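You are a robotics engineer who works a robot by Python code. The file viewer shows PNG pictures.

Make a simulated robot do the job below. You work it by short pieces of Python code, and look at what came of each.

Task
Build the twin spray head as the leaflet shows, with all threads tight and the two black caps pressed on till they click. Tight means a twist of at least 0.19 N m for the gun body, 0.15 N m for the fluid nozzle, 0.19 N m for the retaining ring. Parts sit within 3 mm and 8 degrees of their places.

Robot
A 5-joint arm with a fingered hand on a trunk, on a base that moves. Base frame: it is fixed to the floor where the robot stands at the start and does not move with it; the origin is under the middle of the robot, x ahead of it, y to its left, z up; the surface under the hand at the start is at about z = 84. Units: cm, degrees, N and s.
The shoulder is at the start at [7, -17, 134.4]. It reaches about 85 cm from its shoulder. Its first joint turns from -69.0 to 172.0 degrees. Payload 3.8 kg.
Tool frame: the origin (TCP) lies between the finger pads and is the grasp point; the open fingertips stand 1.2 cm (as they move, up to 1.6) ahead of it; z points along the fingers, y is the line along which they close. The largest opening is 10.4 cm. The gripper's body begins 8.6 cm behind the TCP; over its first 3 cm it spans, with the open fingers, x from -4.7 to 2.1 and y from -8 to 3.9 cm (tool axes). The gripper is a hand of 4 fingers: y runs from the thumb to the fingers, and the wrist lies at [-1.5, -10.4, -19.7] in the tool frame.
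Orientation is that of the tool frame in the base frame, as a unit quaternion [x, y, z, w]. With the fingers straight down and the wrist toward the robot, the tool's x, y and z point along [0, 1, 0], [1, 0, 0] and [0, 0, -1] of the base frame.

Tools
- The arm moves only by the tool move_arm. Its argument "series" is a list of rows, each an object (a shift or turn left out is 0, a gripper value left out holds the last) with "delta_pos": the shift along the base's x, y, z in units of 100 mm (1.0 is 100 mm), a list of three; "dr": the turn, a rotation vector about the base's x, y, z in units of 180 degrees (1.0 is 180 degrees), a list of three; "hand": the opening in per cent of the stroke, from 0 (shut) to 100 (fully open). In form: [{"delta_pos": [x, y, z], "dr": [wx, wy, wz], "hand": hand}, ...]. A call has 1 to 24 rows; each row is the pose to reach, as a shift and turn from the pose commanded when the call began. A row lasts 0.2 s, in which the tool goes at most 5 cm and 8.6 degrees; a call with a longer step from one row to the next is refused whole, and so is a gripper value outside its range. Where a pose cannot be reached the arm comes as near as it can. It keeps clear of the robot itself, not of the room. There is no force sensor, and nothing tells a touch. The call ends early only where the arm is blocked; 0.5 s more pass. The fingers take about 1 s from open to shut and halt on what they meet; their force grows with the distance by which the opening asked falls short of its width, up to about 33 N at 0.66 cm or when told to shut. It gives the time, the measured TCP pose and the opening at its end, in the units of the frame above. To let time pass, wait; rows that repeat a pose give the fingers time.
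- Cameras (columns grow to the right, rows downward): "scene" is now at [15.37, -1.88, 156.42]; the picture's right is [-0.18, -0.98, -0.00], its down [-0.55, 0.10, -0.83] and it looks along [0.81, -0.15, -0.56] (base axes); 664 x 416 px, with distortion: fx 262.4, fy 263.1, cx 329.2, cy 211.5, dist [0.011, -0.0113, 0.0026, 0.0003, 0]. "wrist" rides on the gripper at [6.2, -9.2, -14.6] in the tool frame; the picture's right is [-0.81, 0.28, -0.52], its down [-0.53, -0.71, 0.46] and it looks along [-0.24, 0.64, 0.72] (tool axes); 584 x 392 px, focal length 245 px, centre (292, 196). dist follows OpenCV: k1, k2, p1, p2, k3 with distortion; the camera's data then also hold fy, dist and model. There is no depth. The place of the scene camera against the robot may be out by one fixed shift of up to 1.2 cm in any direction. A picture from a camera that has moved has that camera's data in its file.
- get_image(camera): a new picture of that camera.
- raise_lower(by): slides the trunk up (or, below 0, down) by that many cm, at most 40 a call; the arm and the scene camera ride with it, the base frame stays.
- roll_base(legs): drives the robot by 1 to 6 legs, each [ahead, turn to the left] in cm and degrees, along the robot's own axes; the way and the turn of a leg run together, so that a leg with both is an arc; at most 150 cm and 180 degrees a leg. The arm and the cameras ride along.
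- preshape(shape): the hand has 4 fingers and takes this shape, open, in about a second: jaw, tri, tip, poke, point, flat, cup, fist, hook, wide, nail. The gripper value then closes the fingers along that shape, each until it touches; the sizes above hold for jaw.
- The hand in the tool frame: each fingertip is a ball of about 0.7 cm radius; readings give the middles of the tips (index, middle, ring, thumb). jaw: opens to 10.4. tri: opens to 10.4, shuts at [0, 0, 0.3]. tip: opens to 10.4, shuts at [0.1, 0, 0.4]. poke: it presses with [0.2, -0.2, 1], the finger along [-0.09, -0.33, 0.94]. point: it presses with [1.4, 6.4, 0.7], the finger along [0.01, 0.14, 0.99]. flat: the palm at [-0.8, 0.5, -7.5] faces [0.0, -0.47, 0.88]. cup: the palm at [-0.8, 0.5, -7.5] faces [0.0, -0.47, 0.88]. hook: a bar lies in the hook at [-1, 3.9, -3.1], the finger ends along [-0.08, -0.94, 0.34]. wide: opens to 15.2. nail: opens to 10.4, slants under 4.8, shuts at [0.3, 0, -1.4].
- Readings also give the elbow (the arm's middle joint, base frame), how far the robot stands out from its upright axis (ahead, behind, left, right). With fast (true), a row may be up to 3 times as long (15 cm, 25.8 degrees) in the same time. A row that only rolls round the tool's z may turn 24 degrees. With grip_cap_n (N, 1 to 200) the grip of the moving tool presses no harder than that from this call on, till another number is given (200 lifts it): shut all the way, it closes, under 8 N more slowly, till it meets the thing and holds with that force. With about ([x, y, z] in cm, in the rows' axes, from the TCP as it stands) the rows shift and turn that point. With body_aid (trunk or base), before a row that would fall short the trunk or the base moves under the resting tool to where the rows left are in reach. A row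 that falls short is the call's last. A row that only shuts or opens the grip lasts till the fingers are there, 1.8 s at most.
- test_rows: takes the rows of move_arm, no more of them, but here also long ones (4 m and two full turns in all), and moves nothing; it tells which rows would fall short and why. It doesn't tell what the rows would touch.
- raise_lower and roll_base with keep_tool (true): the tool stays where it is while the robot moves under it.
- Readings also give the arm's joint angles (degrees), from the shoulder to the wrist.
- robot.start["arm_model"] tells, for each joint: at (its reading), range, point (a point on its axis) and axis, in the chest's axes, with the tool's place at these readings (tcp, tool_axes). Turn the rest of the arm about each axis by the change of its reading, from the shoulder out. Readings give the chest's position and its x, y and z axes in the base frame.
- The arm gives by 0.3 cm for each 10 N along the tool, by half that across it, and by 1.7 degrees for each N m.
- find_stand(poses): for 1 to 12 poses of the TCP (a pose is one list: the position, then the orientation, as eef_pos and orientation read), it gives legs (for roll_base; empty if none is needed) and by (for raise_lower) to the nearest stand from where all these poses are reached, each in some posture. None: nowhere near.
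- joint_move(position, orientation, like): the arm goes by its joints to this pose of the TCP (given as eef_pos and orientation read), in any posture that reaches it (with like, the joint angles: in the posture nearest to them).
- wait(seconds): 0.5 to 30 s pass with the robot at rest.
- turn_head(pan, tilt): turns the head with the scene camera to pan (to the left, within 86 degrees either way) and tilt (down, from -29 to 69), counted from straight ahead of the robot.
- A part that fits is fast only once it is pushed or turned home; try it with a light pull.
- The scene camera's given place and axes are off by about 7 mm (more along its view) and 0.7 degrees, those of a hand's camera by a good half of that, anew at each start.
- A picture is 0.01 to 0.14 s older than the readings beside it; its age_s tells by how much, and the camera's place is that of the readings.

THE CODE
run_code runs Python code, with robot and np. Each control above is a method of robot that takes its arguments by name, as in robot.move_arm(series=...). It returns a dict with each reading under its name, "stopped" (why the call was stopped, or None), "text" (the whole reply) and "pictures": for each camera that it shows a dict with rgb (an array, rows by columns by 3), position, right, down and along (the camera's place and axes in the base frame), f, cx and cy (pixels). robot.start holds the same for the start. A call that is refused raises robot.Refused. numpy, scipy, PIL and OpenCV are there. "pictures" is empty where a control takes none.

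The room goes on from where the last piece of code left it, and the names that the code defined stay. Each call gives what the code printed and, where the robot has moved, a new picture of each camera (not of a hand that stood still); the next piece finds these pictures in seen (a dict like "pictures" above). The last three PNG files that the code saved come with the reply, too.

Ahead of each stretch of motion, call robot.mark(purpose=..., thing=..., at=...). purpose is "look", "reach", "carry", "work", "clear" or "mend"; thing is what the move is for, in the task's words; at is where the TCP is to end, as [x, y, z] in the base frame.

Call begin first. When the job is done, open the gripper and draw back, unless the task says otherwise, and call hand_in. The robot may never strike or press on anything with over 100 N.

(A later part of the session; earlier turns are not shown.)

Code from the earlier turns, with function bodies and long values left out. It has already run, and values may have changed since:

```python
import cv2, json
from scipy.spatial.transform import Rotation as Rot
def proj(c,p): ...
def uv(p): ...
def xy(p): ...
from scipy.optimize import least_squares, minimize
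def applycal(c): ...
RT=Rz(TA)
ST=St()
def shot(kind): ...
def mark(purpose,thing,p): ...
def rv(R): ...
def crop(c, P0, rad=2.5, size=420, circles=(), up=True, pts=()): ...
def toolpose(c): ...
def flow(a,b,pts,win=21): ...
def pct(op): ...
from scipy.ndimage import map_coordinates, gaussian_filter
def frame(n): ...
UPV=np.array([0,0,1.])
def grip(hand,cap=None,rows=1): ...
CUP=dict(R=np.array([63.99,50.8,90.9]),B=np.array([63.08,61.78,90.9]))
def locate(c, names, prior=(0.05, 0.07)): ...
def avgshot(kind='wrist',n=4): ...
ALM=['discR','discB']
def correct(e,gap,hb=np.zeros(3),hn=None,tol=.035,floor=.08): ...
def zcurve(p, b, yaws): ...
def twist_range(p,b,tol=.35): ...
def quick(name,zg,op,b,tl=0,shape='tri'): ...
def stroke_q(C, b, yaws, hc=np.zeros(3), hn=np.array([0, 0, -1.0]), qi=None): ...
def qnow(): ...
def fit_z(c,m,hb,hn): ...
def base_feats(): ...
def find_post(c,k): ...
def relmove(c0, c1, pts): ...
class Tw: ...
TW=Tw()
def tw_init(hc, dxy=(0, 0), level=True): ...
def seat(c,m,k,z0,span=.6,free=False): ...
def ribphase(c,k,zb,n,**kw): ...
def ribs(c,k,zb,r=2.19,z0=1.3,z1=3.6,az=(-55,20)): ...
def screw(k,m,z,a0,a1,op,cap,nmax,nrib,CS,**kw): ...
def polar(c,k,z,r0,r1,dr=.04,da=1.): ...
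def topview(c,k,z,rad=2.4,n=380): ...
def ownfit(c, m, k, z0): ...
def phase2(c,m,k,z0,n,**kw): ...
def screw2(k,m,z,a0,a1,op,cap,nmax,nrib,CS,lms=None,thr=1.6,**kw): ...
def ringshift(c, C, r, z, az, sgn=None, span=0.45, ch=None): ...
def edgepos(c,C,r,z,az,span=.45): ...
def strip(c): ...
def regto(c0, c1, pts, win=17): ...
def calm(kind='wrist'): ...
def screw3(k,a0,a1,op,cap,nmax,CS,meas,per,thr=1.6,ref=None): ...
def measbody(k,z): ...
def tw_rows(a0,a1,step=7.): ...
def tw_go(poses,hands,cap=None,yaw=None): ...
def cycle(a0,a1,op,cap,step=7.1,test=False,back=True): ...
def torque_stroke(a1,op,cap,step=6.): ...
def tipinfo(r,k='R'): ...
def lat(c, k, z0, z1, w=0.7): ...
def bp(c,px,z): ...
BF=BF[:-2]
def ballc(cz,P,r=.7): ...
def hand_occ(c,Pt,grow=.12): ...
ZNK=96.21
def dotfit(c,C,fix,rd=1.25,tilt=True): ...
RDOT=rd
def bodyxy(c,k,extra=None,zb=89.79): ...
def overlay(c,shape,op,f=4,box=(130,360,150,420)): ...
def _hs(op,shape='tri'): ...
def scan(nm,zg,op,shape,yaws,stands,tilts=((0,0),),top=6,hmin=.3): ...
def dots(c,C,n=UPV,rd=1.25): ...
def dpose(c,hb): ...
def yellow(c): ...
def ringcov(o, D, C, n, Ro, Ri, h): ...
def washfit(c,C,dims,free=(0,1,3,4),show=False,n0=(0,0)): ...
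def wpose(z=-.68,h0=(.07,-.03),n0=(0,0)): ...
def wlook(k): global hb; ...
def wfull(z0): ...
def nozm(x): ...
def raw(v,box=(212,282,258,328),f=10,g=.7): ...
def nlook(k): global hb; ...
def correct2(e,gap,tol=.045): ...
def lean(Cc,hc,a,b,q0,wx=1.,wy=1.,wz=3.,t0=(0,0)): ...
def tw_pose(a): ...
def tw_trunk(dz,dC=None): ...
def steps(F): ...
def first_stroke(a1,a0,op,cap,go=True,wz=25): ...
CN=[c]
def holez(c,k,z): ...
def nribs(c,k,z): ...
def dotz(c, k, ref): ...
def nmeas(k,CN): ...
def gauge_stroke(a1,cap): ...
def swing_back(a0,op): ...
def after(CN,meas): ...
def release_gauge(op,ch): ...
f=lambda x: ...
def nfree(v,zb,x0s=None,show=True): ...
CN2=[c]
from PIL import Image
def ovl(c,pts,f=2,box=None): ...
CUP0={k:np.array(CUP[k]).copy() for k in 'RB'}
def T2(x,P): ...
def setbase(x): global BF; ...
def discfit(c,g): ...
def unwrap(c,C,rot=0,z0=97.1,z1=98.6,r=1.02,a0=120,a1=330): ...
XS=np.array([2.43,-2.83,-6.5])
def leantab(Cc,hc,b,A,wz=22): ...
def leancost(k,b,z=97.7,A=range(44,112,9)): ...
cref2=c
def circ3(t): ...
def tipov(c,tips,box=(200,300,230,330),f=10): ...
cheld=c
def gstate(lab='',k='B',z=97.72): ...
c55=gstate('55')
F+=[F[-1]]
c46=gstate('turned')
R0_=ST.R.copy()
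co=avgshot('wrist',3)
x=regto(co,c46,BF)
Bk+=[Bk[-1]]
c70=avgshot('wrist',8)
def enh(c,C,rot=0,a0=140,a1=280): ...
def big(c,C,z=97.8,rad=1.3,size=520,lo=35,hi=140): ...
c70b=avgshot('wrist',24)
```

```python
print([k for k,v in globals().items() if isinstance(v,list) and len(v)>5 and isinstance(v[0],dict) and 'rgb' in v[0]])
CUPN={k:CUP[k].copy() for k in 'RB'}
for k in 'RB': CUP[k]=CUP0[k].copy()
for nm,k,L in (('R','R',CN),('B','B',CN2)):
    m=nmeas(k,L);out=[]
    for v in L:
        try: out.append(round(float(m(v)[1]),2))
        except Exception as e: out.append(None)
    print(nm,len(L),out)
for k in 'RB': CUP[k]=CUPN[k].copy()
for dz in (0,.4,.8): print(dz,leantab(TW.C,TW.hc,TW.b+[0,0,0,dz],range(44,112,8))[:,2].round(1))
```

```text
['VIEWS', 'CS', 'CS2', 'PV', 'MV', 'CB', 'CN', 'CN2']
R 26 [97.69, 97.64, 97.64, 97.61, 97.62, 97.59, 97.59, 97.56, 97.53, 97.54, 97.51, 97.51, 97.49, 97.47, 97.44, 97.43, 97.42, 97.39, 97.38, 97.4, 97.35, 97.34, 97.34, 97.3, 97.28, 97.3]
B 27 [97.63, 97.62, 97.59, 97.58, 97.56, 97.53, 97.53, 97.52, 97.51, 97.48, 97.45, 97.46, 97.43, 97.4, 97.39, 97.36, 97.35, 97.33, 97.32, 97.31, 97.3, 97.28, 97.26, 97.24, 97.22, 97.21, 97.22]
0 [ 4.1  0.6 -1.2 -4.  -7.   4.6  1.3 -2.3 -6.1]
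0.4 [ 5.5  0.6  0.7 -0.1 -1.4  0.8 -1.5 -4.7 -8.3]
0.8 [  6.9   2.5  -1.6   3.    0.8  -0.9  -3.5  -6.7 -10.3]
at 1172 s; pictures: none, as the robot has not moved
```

```python
TW.hc=np.array([0.0,0.02,.4])
def facet(c,k,z0=97.45,z1=98.15):
    # phase of the collar's twelve edges (deg, mod 30) and its strength
    C=CUP[k][:2];o=uv(c['position']);az=np.degrees(np.arctan2(o[1]-C[1],o[0]-C[0]))%360
    A,Z=np.meshgrid(np.radians(np.arange(az-52,az+52,.5)),np.arange(z0,z1,.04));P=np.c_[C[0]+1.02*np.cos(A.ravel()),C[1]+1.02*np.sin(A.ravel()),Z.ravel()];U=proj(c,P@RT.T)
    g=np.median(map_coordinates(c['rgb'][...,:2].astype(float).mean(2),[U[:,1],U[:,0]],order=3).reshape(A.shape),0);from scipy.ndimage import gaussian_filter1d as gf
    e=np.minimum(np.abs(gf(g,4,order=1)-gf(g,24,order=1)),.6);w=np.hanning(len(e))**.5;s=((e-e.mean())*w*np.exp(1j*12*A[0])).sum()/w.sum();return round(np.degrees(np.angle(s))/12%30,1),round(abs(s),3)
print([facet(v,'B') for v in (cref2,co,c70,c70b)])
mark('work','fluid nozzle',TW.cur[0])
P76=tw_pose(76)[0];F=[P76]*3+tw_rows(76,45,5.2);F+=[F[-1]]
print(steps([TW.cur]+F),tw_go(F,[pct(3.)]+[pct(1.05)]*(len(F)-1),21,45));cT=gstate('turned');print(bodyxy(cT,'B'),holez(cT,'B',97.25))
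Image.fromarray(tipov(cT,ST.tips)).save('a.png')
```

```text
[(np.float64(10.2), np.float64(0.065)), (np.float64(12.5), np.float64(0.019)), (np.float64(11.4), np.float64(0.027)), (np.float64(11.0), np.float64(0.026))]
6.1643267615383195 True
turned op 1.33 tips [0.89, 0.98, 0.24, -0.96, 1.15, 0.42, -0.01, -1.31, 0.31] (array([-0.13,  0.06]), np.float64(1.37), array([ 42., 127., -85.]))
   axis [-0.16  0.18  0.63] give read [ 0.32 -0.2  -0.13] cam [ 0.23 -0.12 -0.2 ] loc ['discB'] [-0.08  0.13 -0.02  0.05  0.06  0.02]
(array([0.01, 0.01]), np.float64(1.28)) (np.float64(97.28999999999905), np.float64(0.1595509566904183))
at 1175 s; pictures: scene, wrist, a.png
```

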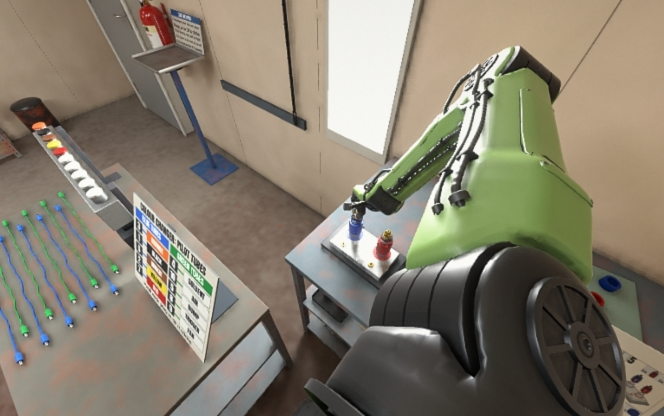

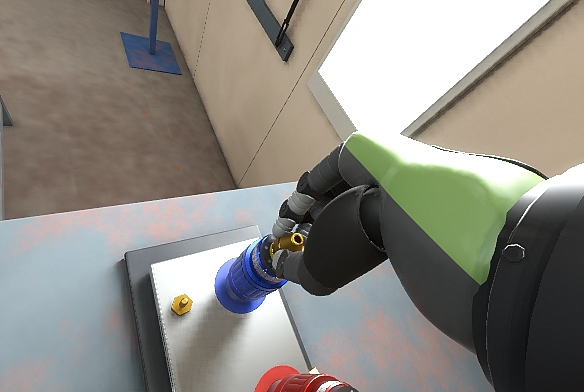

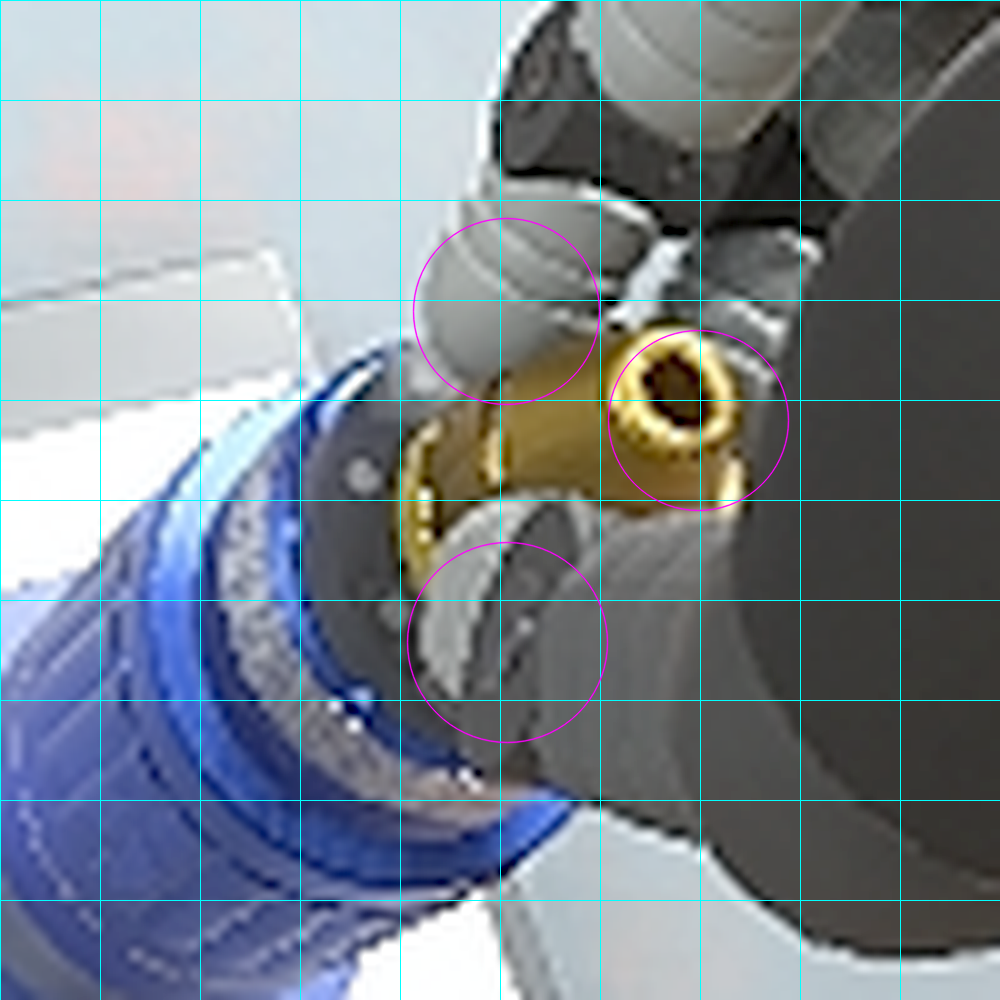

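```python
cT=avgshot('wrist',10);locate(cT,ALM)
Bk=[TW.cur]+tw_rows(45,70,7.1);Bk+=[Bk[-1]];assert tw_go(Bk,[pct(3.4)]*len(Bk),None,70)
c71=avgshot('wrist',16);print(regto(c70b,c71,BF),holez(c71,'B',97.25),(toolpose(c71)[1].T@(np.r_[CUP['B'][:2],97.72]-toolpose(c71)[0])).round(2))
print([facet(v,'B') for v in (cheld,c55,c46,cT,c71)])
Image.fromarray(np.hstack([big(c70b,CUP['B']),big(cT,CUP['B']),big(c71,CUP['B'])])).save('a.png')
```

```text
(array([-0.16,  0.05,  0.07,  0.23,  0.05, -0.38]), 4, np.float64(0.075251737952954)) (np.float64(97.28499999999906), np.float64(0.47933050392025023)) [0.06 0.08 0.23]
[(np.float64(25.5), np.float64(0.068)), (np.float64(10.7), np.float64(0.01)), (np.float64(29.8), np.float64(0.03)), (np.float64(4.7), np.float64(0.023)), (np.float64(15.0), np.float64(0.016))]
at 1177 s; pictures: scene, wrist, a.png
```

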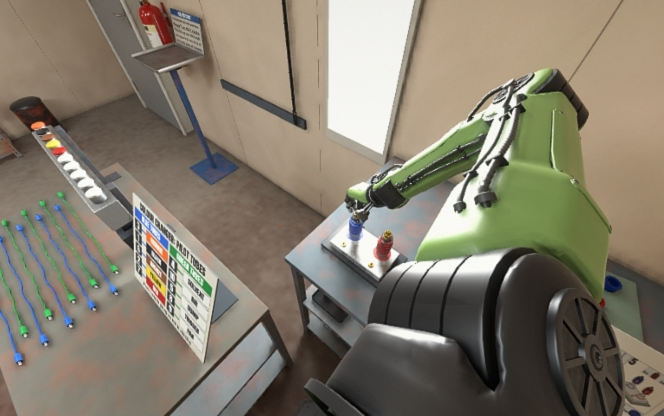

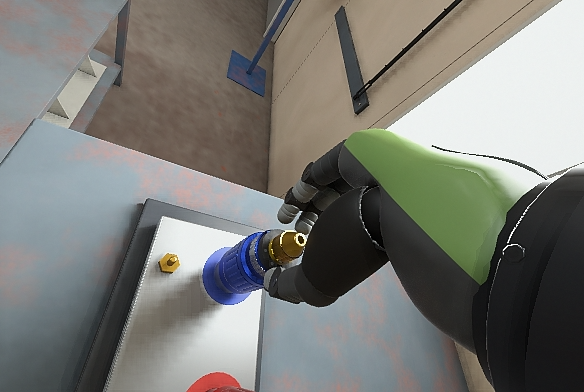

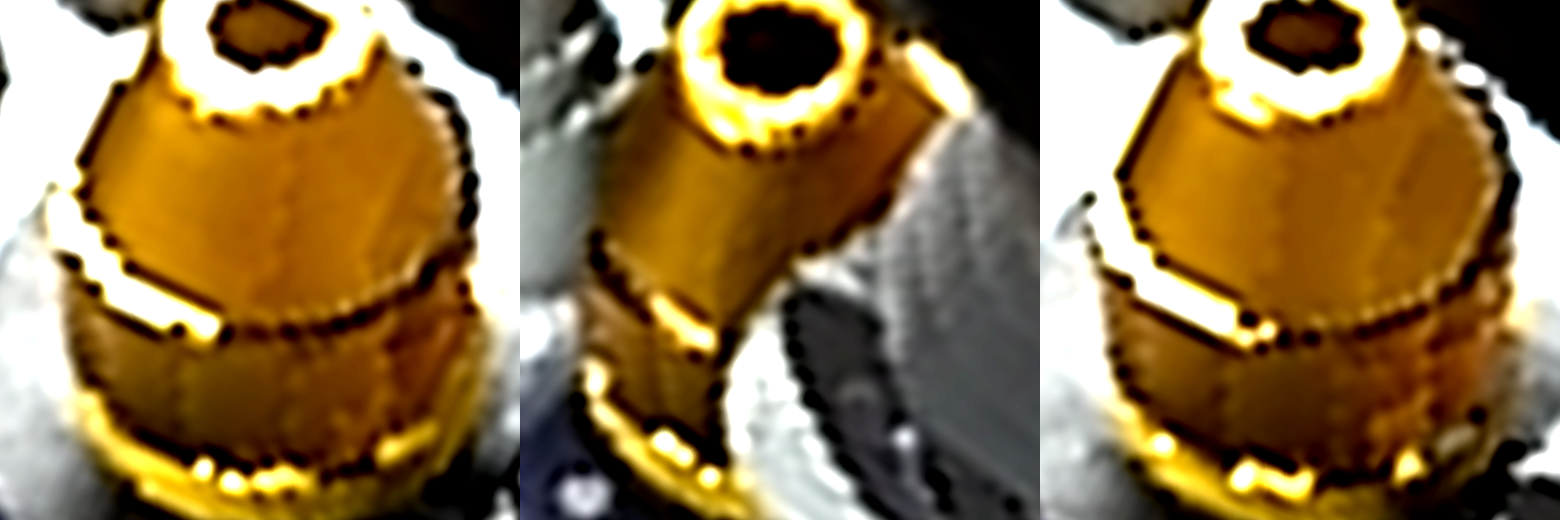

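```python
TW.hc=np.array([0.04,0.04,.4])
mark('work','fluid nozzle',TW.cur[0])
tw_trunk(.4,0)
for a in range(46,100,7): q,t,dz=lean(TW.C,TW.hc,a,TW.b,TW.q,2,1,22);print(a,t.round(1),round(dz,2),end=' | ')
Bk=tw_rows(70,91,7.1);Bk+=[Bk[-1]];print(steps([TW.cur]+Bk));assert tw_go(Bk,[pct(3.4)]*len(Bk),None,91)
c91=avgshot('wrist',16);print(locate(c91,ALM),holez(c91,'B',97.25),(toolpose(c91)[1].T@(np.r_[CUP['B'][:2],97.72]-toolpose(c91)[0])).round(2),facet(c91,'B'))
Image.fromarray(np.hstack([big(c71,CUP['B']),big(c91,CUP['B'])])).save('a.png')
```

```text
46 [0.2 4.4] 0.06 | 53 [0.5 0.2] 0.02 | 60 [1.3 0.3] 0.07 | 67 [-0.   0.6] 0.02 | 74 [ 0.3 -1. ] -0.05 | 81 [0.6 0.5] -0.05 | 88 [-0.2 -0.4] 0.02 | 95 [-0.9 -2.8] 0.07 | 7.839884829789816
(['discR', 'discB'], array([-0.2 ,  0.08,  0.03,  0.07,  0.03, -0.03]), array([-0.29, -0.02,  0.46, -0.07])) (np.float64(97.10499999999922), np.float64(0.5081453154161922)) [0.12 0.1  0.34] (np.float64(13.2), np.float64(0.062))
at 1179 s; pictures: scene, wrist, a.png
```

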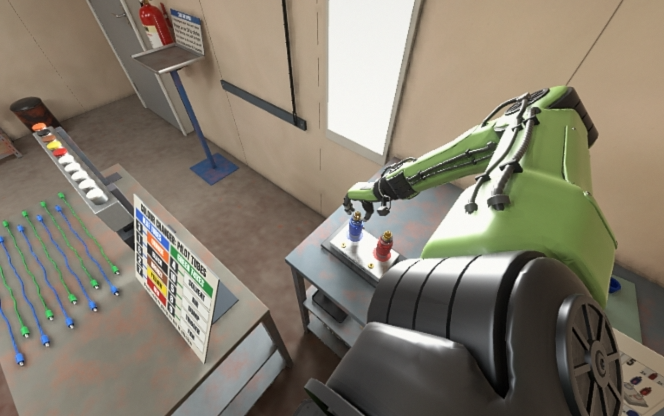

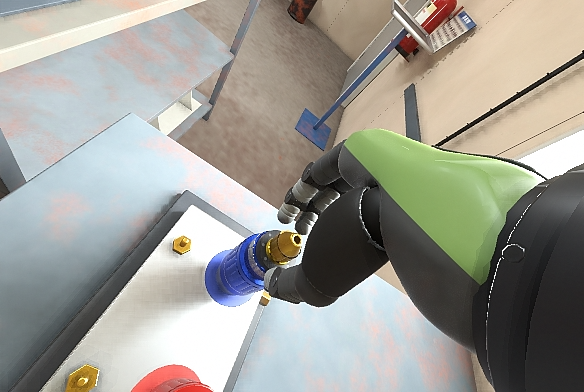

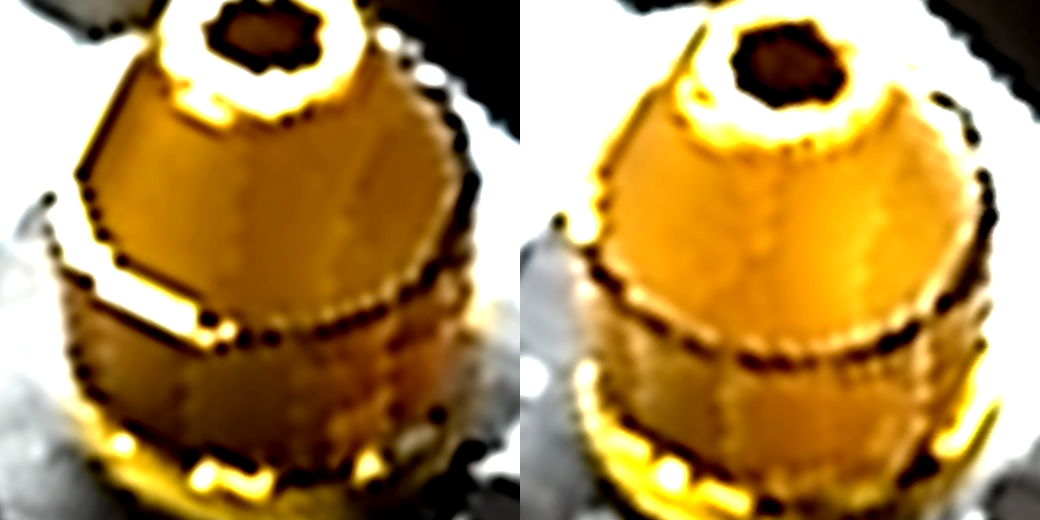

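```python
def nstroke(a0,a1,ask,cap,ref,k='B'):
    F=[TW.cur]*2+tw_rows(TW.yaw,a1,6.5);F+=[F[-1]];assert steps([TW.cur]+F)<8.5
    assert tw_go(F,[pct(ask)]*len(F),cap,a1);cT=gstate('turned',k)
    Bk=[TW.cur]+tw_rows(a1,a0,6.5);assert steps([TW.cur]+Bk)<8.5;assert tw_go(Bk,[pct(3.4)]*len(Bk),None,a0)
    c=avgshot('wrist',16);r=regto(ref,c,BF);print('   reg',r[0].round(2),'z',round(holez(c,k,97.2)[0],2),'axis',(toolpose(c)[1].T@(np.r_[CUP[k][:2],97.72]-toolpose(c)[0])).round(2),'facet',facet(c,k));return c
c92=nstroke(91,46,1.05,21,c91)
Image.fromarray(np.hstack([big(c91,CUP['B'],hi=180),big(c92,CUP['B'],hi=180)])).save('a.png')
```

```text
turned op 1.09 tips [0.86, 1.25, 0.43, -0.93, 1.35, 0.43, 0.03, -1.32, 0.25] (array([-0.1 ,  0.14]), np.float64(1.47), array([ 49., 124., -85.]))
   axis [-0.08  0.13  0.57] give read [ 0.14 -0.24 -0.21] cam [ 0.16 -0.09 -0.25] loc ['discR', 'discB'] [-0.05  0.21 -0.06  0.08  0.05  0.  ]
   reg [ 0.03 -0.15 -0.04  0.06  0.09  0.37] z 97.17 axis [0.11 0.07 0.38] facet (np.float64(6.2), np.float64(0.028))
at 1185 s; pictures: scene, wrist, a.png
```

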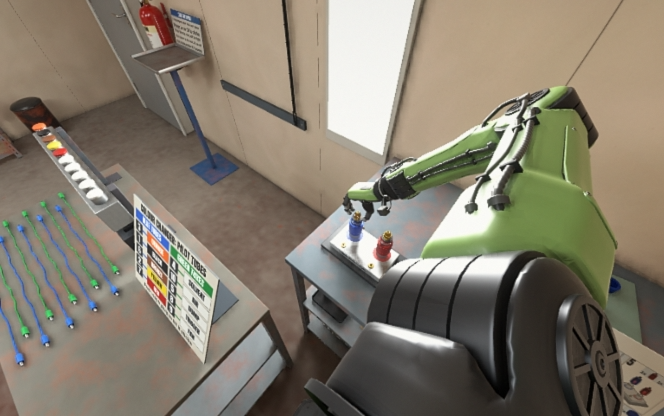

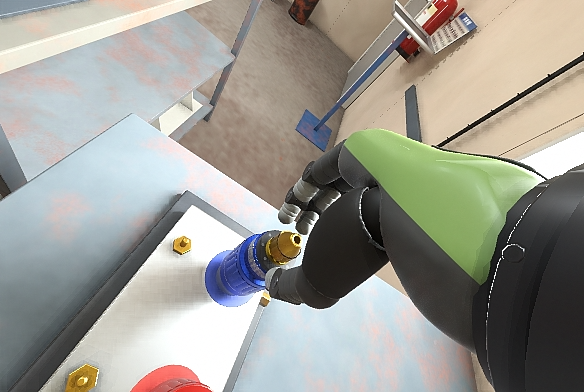

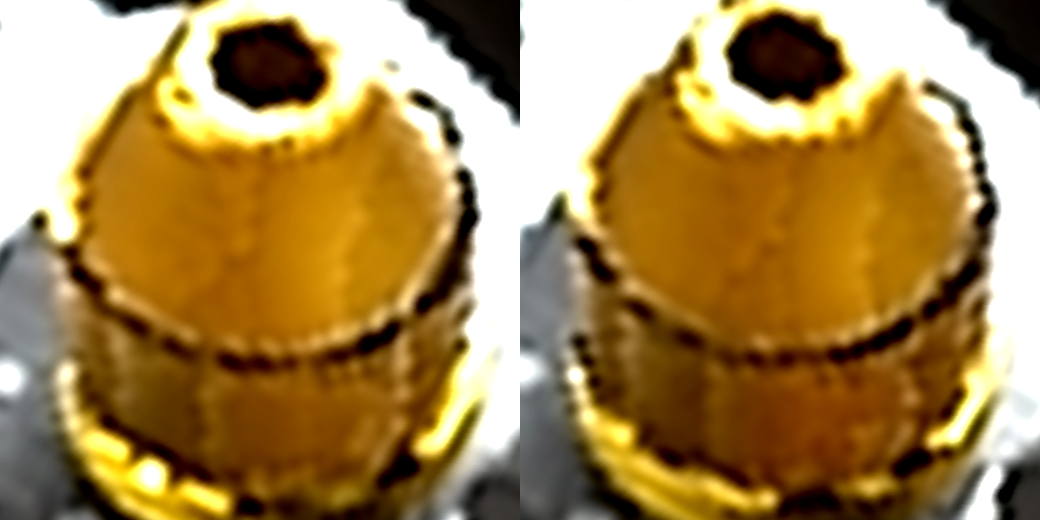

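```python
def reldisc(c,k):
    # fit the disc's top circle and the nozzle in the same picture: the nozzle's height over the disc
    C=CUP[k][:2];ph,o=dots(c,np.r_[C,ZNK+.56],UPV,RDOT);return ph,[(i,np.round(u,1)) for i,u in o]
print(RDOT,CN2[0]['dots'])
for v in (c91,c92,c71,cref2):
    ref={'dots':[T2(XS,p) for p in CN2[0]['dots']]};z,dl=holez(v,'B',97.2);d,n=dotz(v,'B',ref);print(round(z,2),round(dl,2),round(d,2),n,round(z-d,2))
Image.fromarray(np.hstack([crop(CN2[-1],np.r_[CUP0['B'][:2],97.5],2.5,520),crop(c91,np.r_[CUP['B'][:2],97.5],2.5,520,pts=ref['dots']),crop(c92,np.r_[CUP['B'][:2],97.5],2.5,520)])).save('a.png')
```

```text
1.3594620134885398 [array([61.84, 61.37, 96.77]), array([62.54, 60.59, 96.77])]
97.1 0.51 -0.04 2 97.15
97.17 0.27 0.0 2 97.17
97.28 0.48 0.12 2 97.17
97.26 0.62 0.08 2 97.19
at 1185 s; pictures: a.png
```

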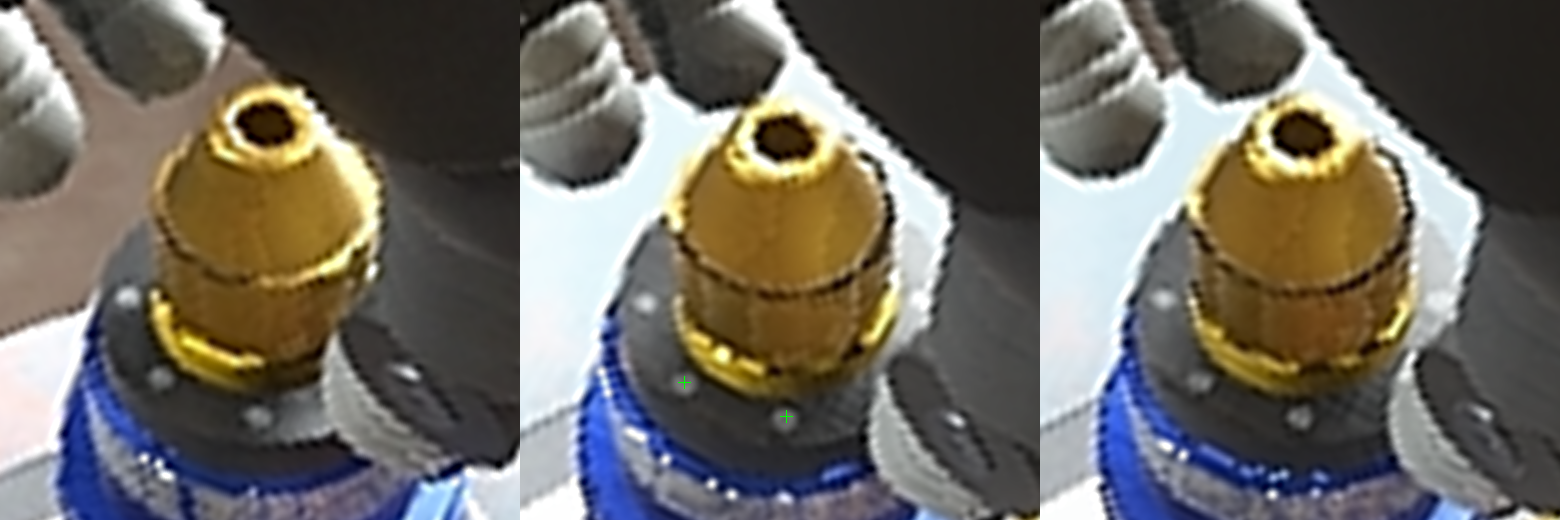

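```python
def holepx(c,C,z):
    u=np.ravel(proj(c,xy(np.r_[C[:2],z+2.2])));g=c['rgb'].astype(float)[...,0]
    for it in range(6):
        Y,X=np.mgrid[int(u[1])-7:int(u[1])+9,int(u[0])-7:int(u[0])+9];r=np.hypot(X-u[0],Y-u[1]);w=np.clip(130-g[Y,X],0,60)*np.clip(5.6-r,0,1);u=np.array([(w*X).sum(),(w*Y).sum()])/w.sum()
    return u
def nozrel(c,C,z=97.25):
    ph,o=dots(c,np.r_[C[:2],96.77],UPV,RDOT);oc=uv(c['position']);d=(oc[:2]-C[:2])/np.linalg.norm(oc[:2]-C[:2])
    o=[(i,u) for i,u in o if np.array([np.cos(ph+i*np.pi/4),np.sin(ph+i*np.pi/4)])@d>-.3 or 1];h=holepx(c,C,z);Rm=frame(UPV)
    def f(x):
        r=[(np.ravel(proj(c,xy(np.r_[x[0],x[1],96.77]+Rm@np.r_[RDOT*np.cos(x[2]+i*np.pi/4),RDOT*np.sin(x[2]+i*np.pi/4),0])))-u) for i,u in o]
        return np.r_[np.concatenate(r+[np.ravel(proj(c,xy(np.r_[x[0],x[1],x[3]+2.2])))-h])/.15,(x[:2]-C[:2])/.3]
    s=least_squares(f,np.r_[C[:2],ph,z],loss='cauchy',x_scale=.02);return round(s.x[3],2),len(o),round(np.abs(s.fun[:-2]).max()*.15,1)
print('R',[tuple(map(float,nozrel(v,CUP0['R'],97.65-.016*i))) for i,v in enumerate(CN)])
print('B',[tuple(map(float,nozrel(v,CUP0['B'],97.65-.016*i))) for i,v in enumerate(CN2)])
print([tuple(map(float,nozrel(v,CUP['B']))) for v in (cref2,c70b,c71,c91,c92)])
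Image.fromarray(np.vstack([np.hstack([crop(v,np.r_[CUP0['R'][:2],97.5],2.5,520) for v in (CN[0],CN[-3],CN[-1])]),np.hstack([crop(v,np.r_[CUP0['B'][:2],97.5],2.5,520) for v in (CN2[0],CN2[-1])]+[crop(c92,np.r_[CUP['B'][:2],97.5],2.5,520)])])).save('a.png')
```

```text
R [(97.54, 5.0, 1.9), (97.58, 5.0, 3.9), (97.49, 6.0, 2.4), (97.45, 6.0, 2.2), (97.46, 5.0, 2.1), (97.44, 6.0, 3.0), (97.43, 5.0, 4.0), (97.42, 6.0, 4.1), (97.41, 6.0, 2.9), (97.39, 6.0, 2.9), (97.37, 5.0, 2.6), (97.34, 5.0, 1.0), (97.34, 4.0, 1.6), (97.33, 5.0, 2.6), (97.29, 6.0, 3.2), (97.4, 5.0, 2.5), (97.28, 6.0, 3.4), (97.26, 5.0, 3.8), (97.24, 5.0, 3.4), (97.23, 5.0, 1.6), (97.21, 5.0, 3.0), (97.2, 5.0, 1.3), (97.19, 6.0, 4.6), (97.16, 6.0, 3.9), (97.15, 4.0, 1.3), (97.14, 6.0, 3.7)]
B [(97.62, 5.0, 4.6), (97.51, 5.0, 2.3), (97.5, 5.0, 2.8), (97.5, 6.0, 2.9), (97.47, 3.0, 0.3), (97.46, 4.0, 2.4), (97.47, 5.0, 3.4), (97.44, 4.0, 3.3), (97.4, 4.0, 3.6), (97.43, 5.0, 2.2), (97.39, 5.0, 3.9), (97.38, 6.0, 2.6), (97.38, 5.0, 4.2), (97.34, 3.0, 0.4), (97.27, 5.0, 1.4), (97.3, 5.0, 2.6), (97.29, 6.0, 1.9), (97.28, 4.0, 3.1), (97.25, 4.0, 2.1), (97.23, 5.0, 2.1), (97.23, 6.0, 2.5), (97.22, 4.0, 0.3), (97.18, 6.0, 3.3), (97.16, 5.0, 3.8), (97.14, 6.0, 3.1), (97.13, 7.0, 2.2), (97.15, 5.0, 2.5)]
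[(97.16, 4.0, 4.0), (97.14, 4.0, 2.4), (97.27, 6.0, 2.3), (97.09, 4.0, 0.3), (97.14, 7.0, 4.7)]
at 1185 s; pictures: a.png
```

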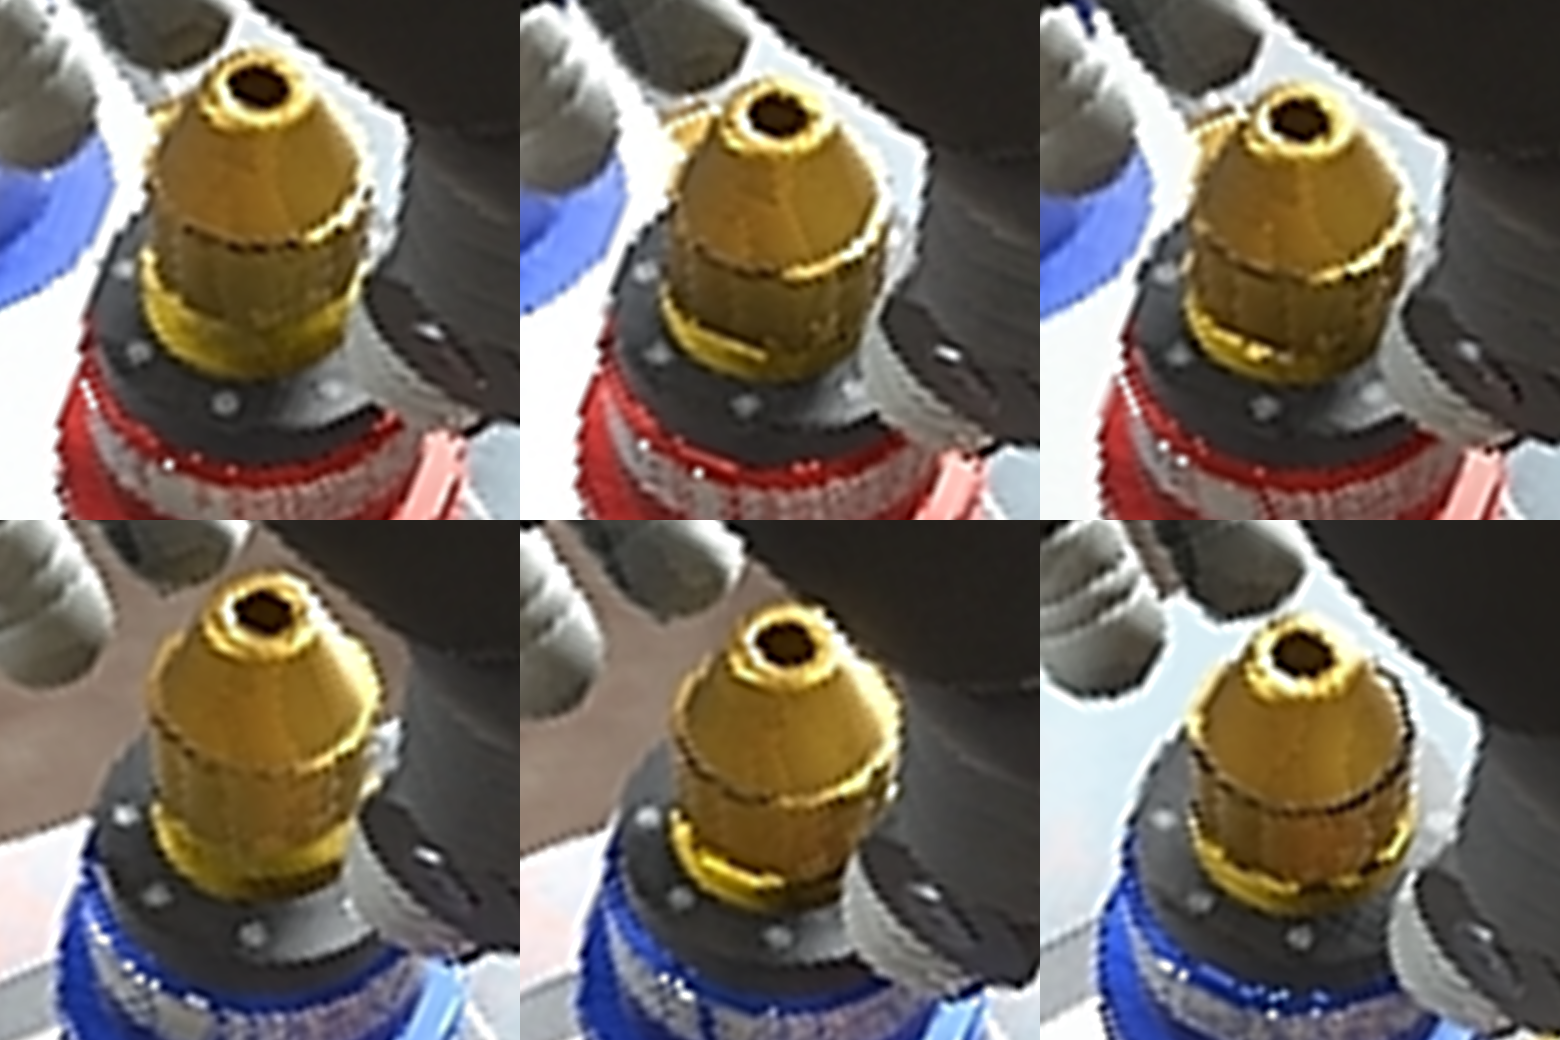

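```python
def facet(c,k,z0=97.4,z1=98.1,C=None):
    C=np.array(CUP[k][:2] if C is None else C[:2]);o=uv(c['position']);az=np.degrees(np.arctan2(o[1]-C[1],o[0]-C[0]))%360
    h=bp(c,holepx(c,C,97.2),99.4);t=np.array([-np.sin(np.radians(az)),np.cos(np.radians(az))]);C=C+t*((h[:2]-C)@t)
    A,Z=np.meshgrid(np.radians(np.arange(az-52,az+52,.5)),np.arange(z0,z1,.04));P=np.c_[C[0]+1.02*np.cos(A.ravel()),C[1]+1.02*np.sin(A.ravel()),Z.ravel()];U=proj(c,P@RT.T)
    g=np.median(map_coordinates(c['rgb'][...,:2].astype(float).mean(2),[U[:,1],U[:,0]],order=3).reshape(A.shape),0);from scipy.ndimage import gaussian_filter1d as gf
    e=np.minimum(np.abs(gf(g,4,order=1)-gf(g,24,order=1)),.6);w=np.hanning(len(e))**.5;s=((e-e.mean())*w*np.exp(1j*12*A[0])).sum()/w.sum();return float(round(np.degrees(np.angle(s))/12%30,1)),float(round(abs(s),3))
print('R',[facet(v,'R',97.9-.016*i,98.5-.016*i,CUP0['R'])[0] for i,v in enumerate(CN)])
print('B',[facet(v,'B',97.9-.016*i,98.5-.016*i,CUP0['B'])[0] for i,v in enumerate(CN2)])
print([facet(v,'B') for v in (cref2,c70b,c71,c91,c92)])
Bk=tw_rows(91,100,5);assert tw_go(Bk,[pct(3.4)]*len(Bk),None,100)
NB=[avgshot('wrist',16)];print(locate(NB[0],ALM)[1].round(2),facet(NB[0],'B'))
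NB.append(nstroke(100,46,1.05,21,NB[0]))
Image.fromarray(np.hstack([big(v,CUP['B'],hi=180) for v in NB])).save('a.png')
```

```text
R [23.8, 24.9, 20.5, 15.7, 25.0, 1.1, 22.3, 28.1, 28.7, 2.3, 10.6, 10.4, 13.0, 8.8, 16.1, 14.0, 19.5, 18.9, 22.0, 16.2, 4.4, 7.6, 11.1, 15.3, 22.1, 4.1]
B [18.3, 22.2, 26.7, 24.1, 0.0, 4.8, 7.5, 5.9, 29.5, 3.9, 10.4, 0.7, 0.6, 10.8, 16.1, 10.8, 8.4, 16.4, 13.4, 17.9, 13.4, 17.0, 18.0, 23.5, 5.2, 16.4, 8.3]
[(7.5, 0.039), (10.7, 0.035), (13.0, 0.023), (11.7, 0.071), (4.9, 0.029)]
[-0.12  0.02  0.03  0.03  0.03  0.  ] (5.3, 0.034)
turned op 1.02 tips [0.9, 1.3, 0.42, -0.93, 1.42, 0.45, -0.02, -1.61, 0.39] (array([-0.1 ,  0.02]), np.float64(1.63), array([ 52., 121., -87.]))
   axis [0.01 0.1  0.44] give read [ 0.06 -0.11  0.05] cam [ 0.04 -0.16  0.07] loc ['discR', 'discB'] [-0.04  0.03 -0.08  0.04  0.05 -0.  ]
   reg [-0.21  0.17 -0.02  0.05  0.14 -1.15] z 97.18 axis [0.16 0.08 0.36] facet (9.5, 0.04)
at 1192 s; pictures: scene, wrist, a.png
```

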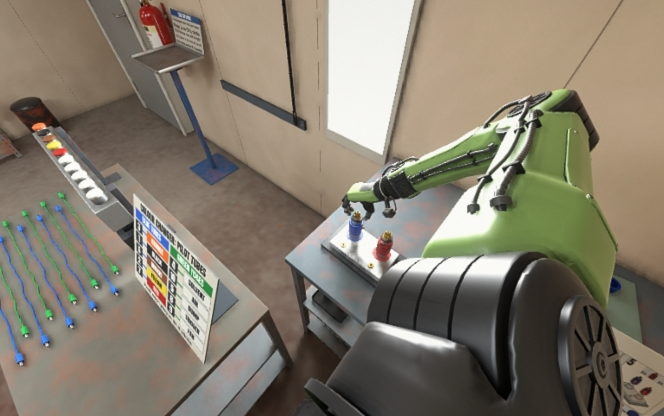

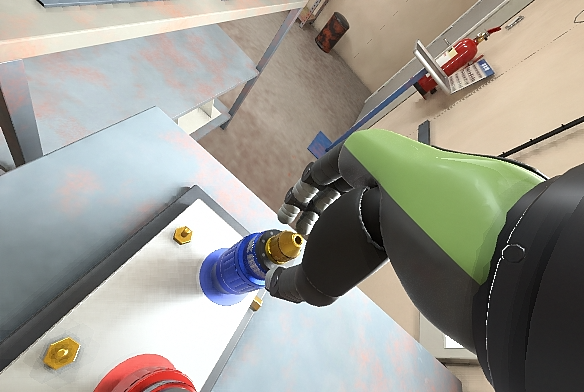

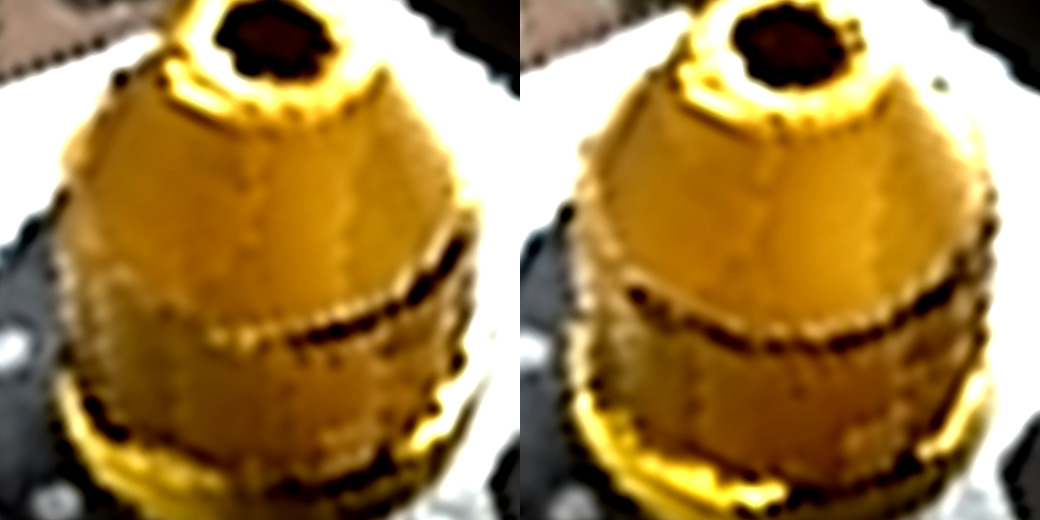

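```python
def rawc(c):
    d={k:v for k,v in c.items() if k!='dp'};return applycal(d)
def corner(c,px):
    g=cv2.cvtColor(c['rgb'],cv2.COLOR_RGB2GRAY).astype(np.float32);return cv2.cornerSubPix(g,np.array([[px]],np.float32),(3,3),(-1,-1),(3,40,.001))[0,0]
for v in (c91,c92,NB[0],NB[1]):
    w=rawc(v);out=[]
    for P in (BF[-1],BF[4],BF[2]):
        u=corner(w,proj(w,xy(P)));out.append(bp(w,u,P[2])[:2])
    print(np.round(out,2).tolist(),discfit(w,CUP['B'][:2])[0].round(2),discfit(w,CUP['R'][:2])[0].round(2))
a,b=NB[0]['rgb'].astype(float),NB[1]['rgb'].astype(float)
Image.fromarray(np.dstack([a.mean(2),b.mean(2),b.mean(2)]).astype(np.uint8)).resize((1168,784),Image.LANCZOS).save('a.png')
```

```text
[[45.25, 71.89], [56.46, 66.25], [58.16, 63.46]] [65.69 58.88] [65.43 47.93]
[[45.03, 71.85], [56.23, 66.41], [57.93, 63.63]] [65.49 59.  ] [65.17 48.04]
[[45.22, 72.16], [56.4, 66.33], [58.11, 63.53]] [65.63 58.92] [65.3  47.97]
[[45.36, 71.78], [56.17, 66.15], [57.95, 63.42]] [65.61 58.96] [65.5  47.99]
at 1192 s; pictures: a.png
```

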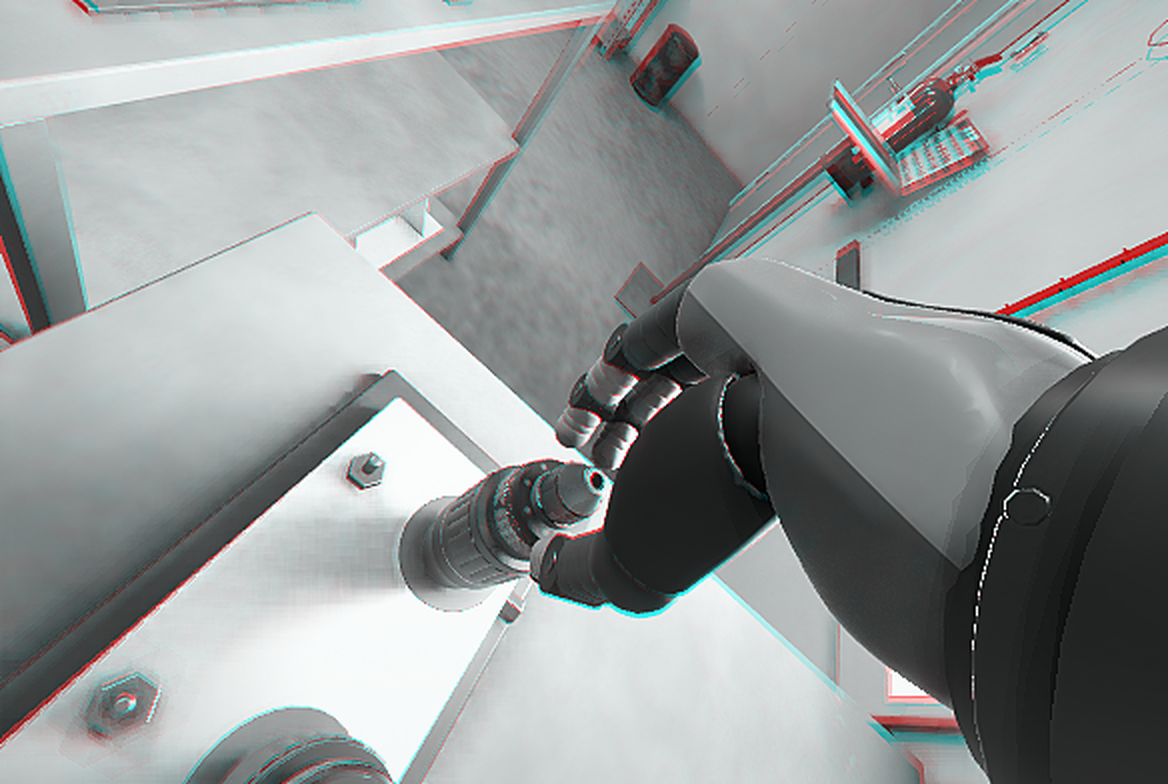

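```python
def roomrot(c0,c1):
    # rotation (table axes, deg) and shift of the camera from c0 to c1, from all still features
    g0=cv2.cvtColor(c0['rgb'],cv2.COLOR_RGB2GRAY);m=np.full(g0.shape,255,np.uint8);m[120:,265:]=0;m[:8]=0;m[:,:8]=0;m[-8:]=0;m[:,-8:]=0
    u0=cv2.goodFeaturesToTrack(g0,150,.01,7,mask=m)[:,0].astype(float);u1=u0+flow(c0,c1,u0,15)
    d=(c0['right'][None]*((u0[:,0]-c0['cx'])/c0['f'])[:,None]+c0['down'][None]*((u0[:,1]-c0['cy'])/c0['f'])[:,None]+c0['along']);P=[]
    for di in d:
        p=None
        for z,(ua,ub,va,vb) in ((87.52,(57,70,43,64)),(84.2,(45,110,-40,72)),(0,(-300,110,-40,400))):
            if di[2]<-.05:
                q=c0['position']+di*(z-c0['position'][2])/di[2];t=uv(q)
                if ua<t[0]<ub and va<t[1]<vb: p=q;break
        P.append(p if p is not None else c0['position']+di*150)
    P=np.array(P);R0_=np.c_[c0['right'],c0['down'],c0['along']]
    def f(x):
        R=Rot.from_rotvec(np.radians(xy(x[3:]))).as_matrix()@R0_;Q=(P-c0['position']-xy(x[:3]))@R;return (np.c_[Q[:,0]/Q[:,2]*c0['f']+c0['cx'],Q[:,1]/Q[:,2]*c0['f']+c0['cy']]-u1).ravel()/.1
    o=least_squares(f,np.zeros(6),loss='cauchy',x_scale=.05);x=o.x;dt=x[:3]+np.cross(np.radians(x[3:]),toolpose(c0)[0]-uv(c0['position']));return x[3:].round(2),dt.round(2),round(float(np.median(np.abs(o.fun)))*.1,2)
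print('check',roomrot(co,c46),roomrot(cref2,cheld),roomrot(NB[0],NB[1]),np.degrees(rv(toolpose(rawc(NB[1]))[1]@toolpose(rawc(NB[0]))[1].T)).round(2))
def nstroke(a0,a1,ask,cap,L,k='B'):
    F=[TW.cur]*2+tw_rows(TW.yaw,a1,6.8);F+=[F[-1]];assert steps([TW.cur]+F)<8.5
    assert tw_go(F,[pct(ask)]*len(F),cap,a1);cT=gstate('turned',k)
    grip(pct(3.4));cO=avgshot('wrist',3);locate(cO,ALM);print('   held minus free',roomrot(cO,cT))
    Bk=tw_rows(a1,a0,6.8);assert steps([TW.cur]+Bk)<8.5;assert tw_go(Bk,[pct(3.4)]*len(Bk),None,a0)
    c=avgshot('wrist',16);r=locate(c,ALM);L.append(c);print('   loc',r[1][:3].round(2),'z',nozrel(c,CUP[k])[0],'axis',(toolpose(c)[1].T@(np.r_[CUP[k][:2],97.72]-toolpose(c)[0])).round(2),'facet',facet(L[-2],k),facet(c,k))
nstroke(100,46,.8,21,NB)
Image.fromarray(np.hstack([big(v,CUP['B'],hi=180) for v in NB[-3:]])).save('a.png')
```

```text
check (array([ 0.25, -0.09, -0.16]), array([ 0.07, -0.1 ,  0.29]), 0.51) (array([ 0.43, -0.16, -0.28]), array([-0.01, -0.21,  0.14]), 0.58) (array([-0.3 ,  0.44, -0.74]), array([ 0.11,  0.08, -0.05]), 0.15) [-0.17  0.25  0.45]
turned op 1.09 tips [0.98, 1.13, 0.44, -0.92, 1.27, 0.42, -0.13, -1.26, 0.28] (array([-0.05,  0.15]), np.float64(1.42), array([ 44., 128., -93.]))
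   axis [-0.1   0.14  0.52] give read [ 0.17 -0.13 -0.05] cam [ 0.19 -0.09 -0.02] loc ['discB'] [-0.06 -0.   -0.02 -0.    0.05 -0.  ]
   held minus free (array([ 0.23,  0.11, -0.04]), array([-0.07, -0.  ,  0.13]), 0.3)
   loc [-0.15  0.19 -0.02] z 97.14 axis [0.13 0.13 0.45] facet (9.5, 0.04) (9.8, 0.051)
at 1199 s; pictures: scene, wrist, a.png
```

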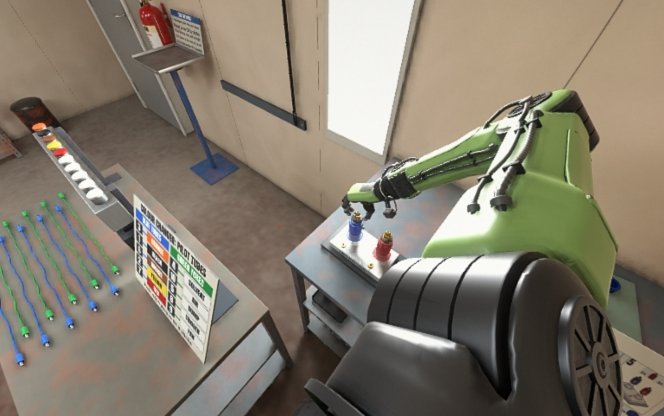

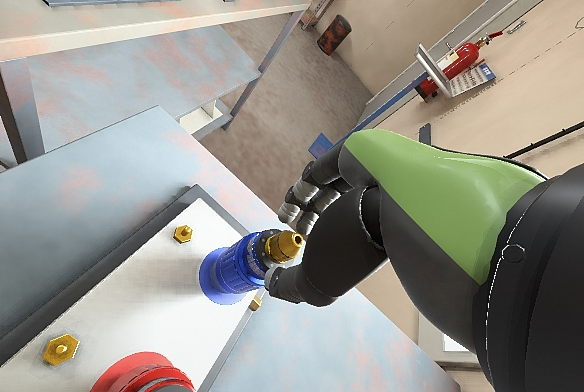

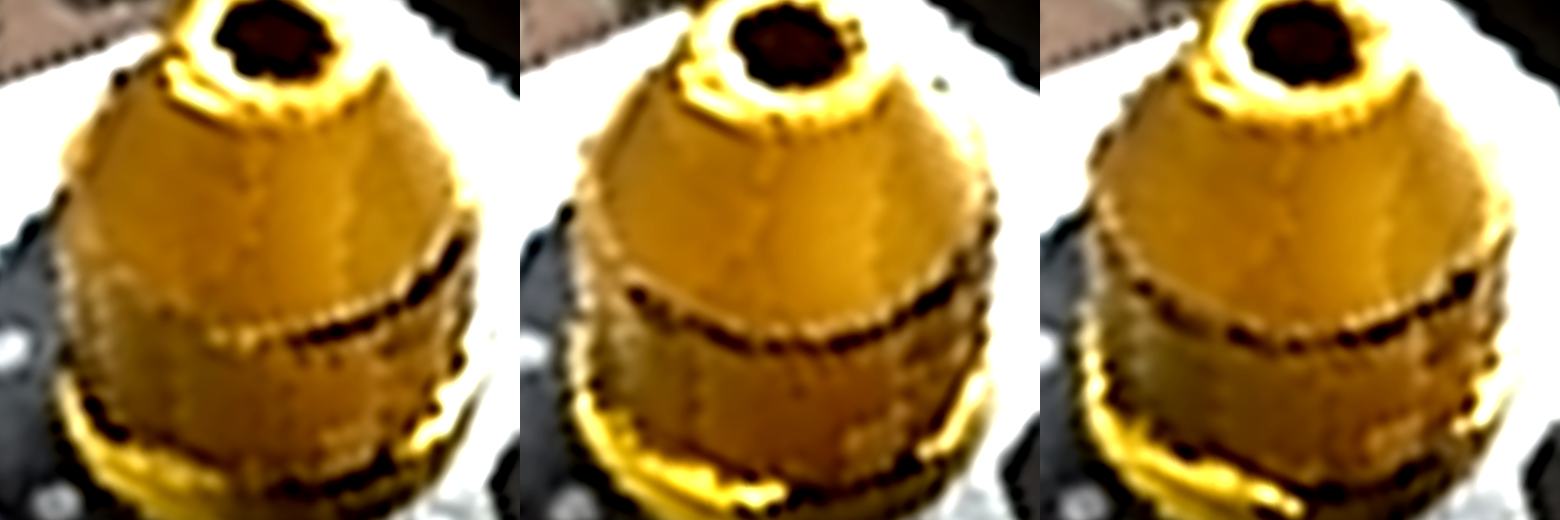

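```python
def zrel(c,k,ref):
    z,dl=holez(c,k,97.15);d,n=dotz(c,k,ref);return round(z-d,3)
refB={'dots':[T2(XS,p) for p in CN2[0]['dots']]}
print([zrel(v,'B',refB) for v in [c91,c92]+NB])
def nrun(a0,a1,ask,cap,L,ref,n,k='B'):
    for i in range(n):
        F=[TW.cur]*2+tw_rows(TW.yaw,a1,6.9);F+=[F[-1]];assert steps([TW.cur]+F)<8.5
        assert tw_go(F,[pct(ask)]*len(F),cap,a1);cT=shot('wrist');Rr=toolpose(cT)[1];g=(np.degrees(rv(ST.R@TW.cur[1].T))[2]+np.degrees(rv(Rr@TW.cur[1].T))[2])/2
        cc,R_,an=circ3(ST.tips[[0,1,3]]);drag=(an[0]-54+an[1]-126+2*(an[2]+90))/4;print('held: centre',cc,'R',R_,'angles',an,'drag %.0f give %.2f'%(drag,g))
        if drag<-8 or g>.2: return cT
        Bk=[TW.cur]+tw_rows(a1,a0,6.9);assert steps([TW.cur]+Bk)<8.5;assert tw_go(Bk,[pct(3.4)]*len(Bk),None,a0)
        c=avgshot('wrist',12);r=locate(c,ALM);L.append(c);ax=toolpose(c)[1].T@(np.r_[CUP[k][:2],97.72]-toolpose(c)[0]);print('   loc',r[1][:2].round(2),'z',zrel(c,k,ref),'axis',ax.round(2),'facet',facet(c,k))
        if not r[0] or np.hypot(ax[0],ax[1]-.1)>.3: return None
cT=nrun(100,44,.8,21,NB,refB,3)
```

```text
[np.float64(97.146), np.float64(97.168), np.float64(97.14), np.float64(97.131), np.float64(97.132)]
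held: centre [-0.18  0.09] R 1.41 angles [ 45. 120. -89.] drag -3 give 0.13
   loc [-0.03  0.03] z 97.105 axis [0.09 0.15 0.45] facet (5.8, 0.04)
held: centre [-0.31  0.31] R 1.36 angles [ 19. 125. -58.] drag 7 give 0.20
at 1209 s; pictures: scene, wrist
```

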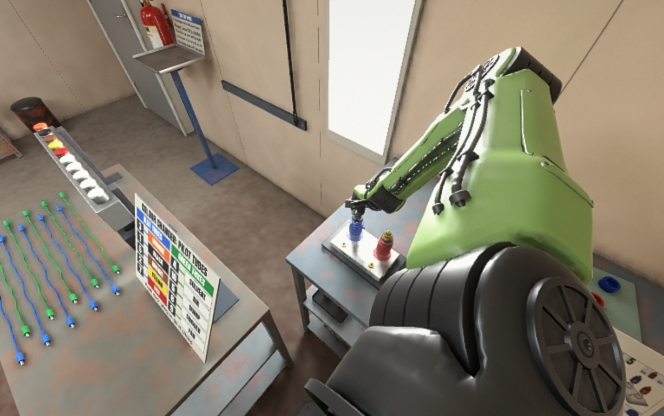

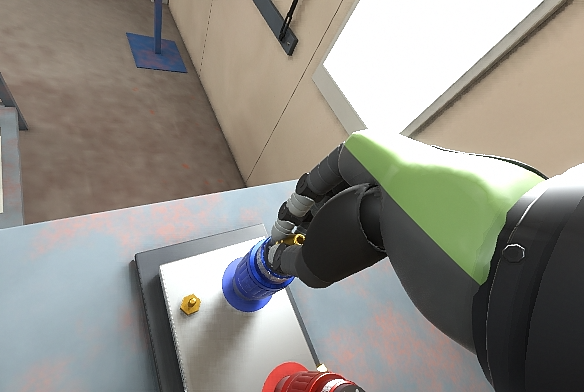

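```python
cT=gstate('held');print(ST.p-TW.cur[0],bodyxy(rawc(cT),'B'),discfit(rawc(cT),CUP['B'][:2]),discfit(rawc(cT),CUP['R'][:2]))
Image.fromarray(np.hstack([tipov(cT,ST.tips)])).save('a.png')
```

```text
held op 0.88 tips [0.98, 0.76, 0.33, -1.08, 1.43, 0.4, 0.41, -0.85, 0.24] (array([-0.31,  0.31]), np.float64(1.36), array([ 19., 125., -58.]))
   axis [-0.39  0.24  0.53] give read [0.17 0.01 0.29] cam [0.15 0.07 0.12] loc ['discR', 'discB'] [-0.1   0.23 -0.03  0.06  0.07  0.02]
[-0.43  0.23  0.15] (array([-0.06, -0.3 ]), np.float64(1.03)) (array([65.73, 58.75]), np.float64(1.6911743536235566)) (array([65.41, 47.76]), np.float64(1.6079447581303274))
at 1209 s; pictures: a.png
```

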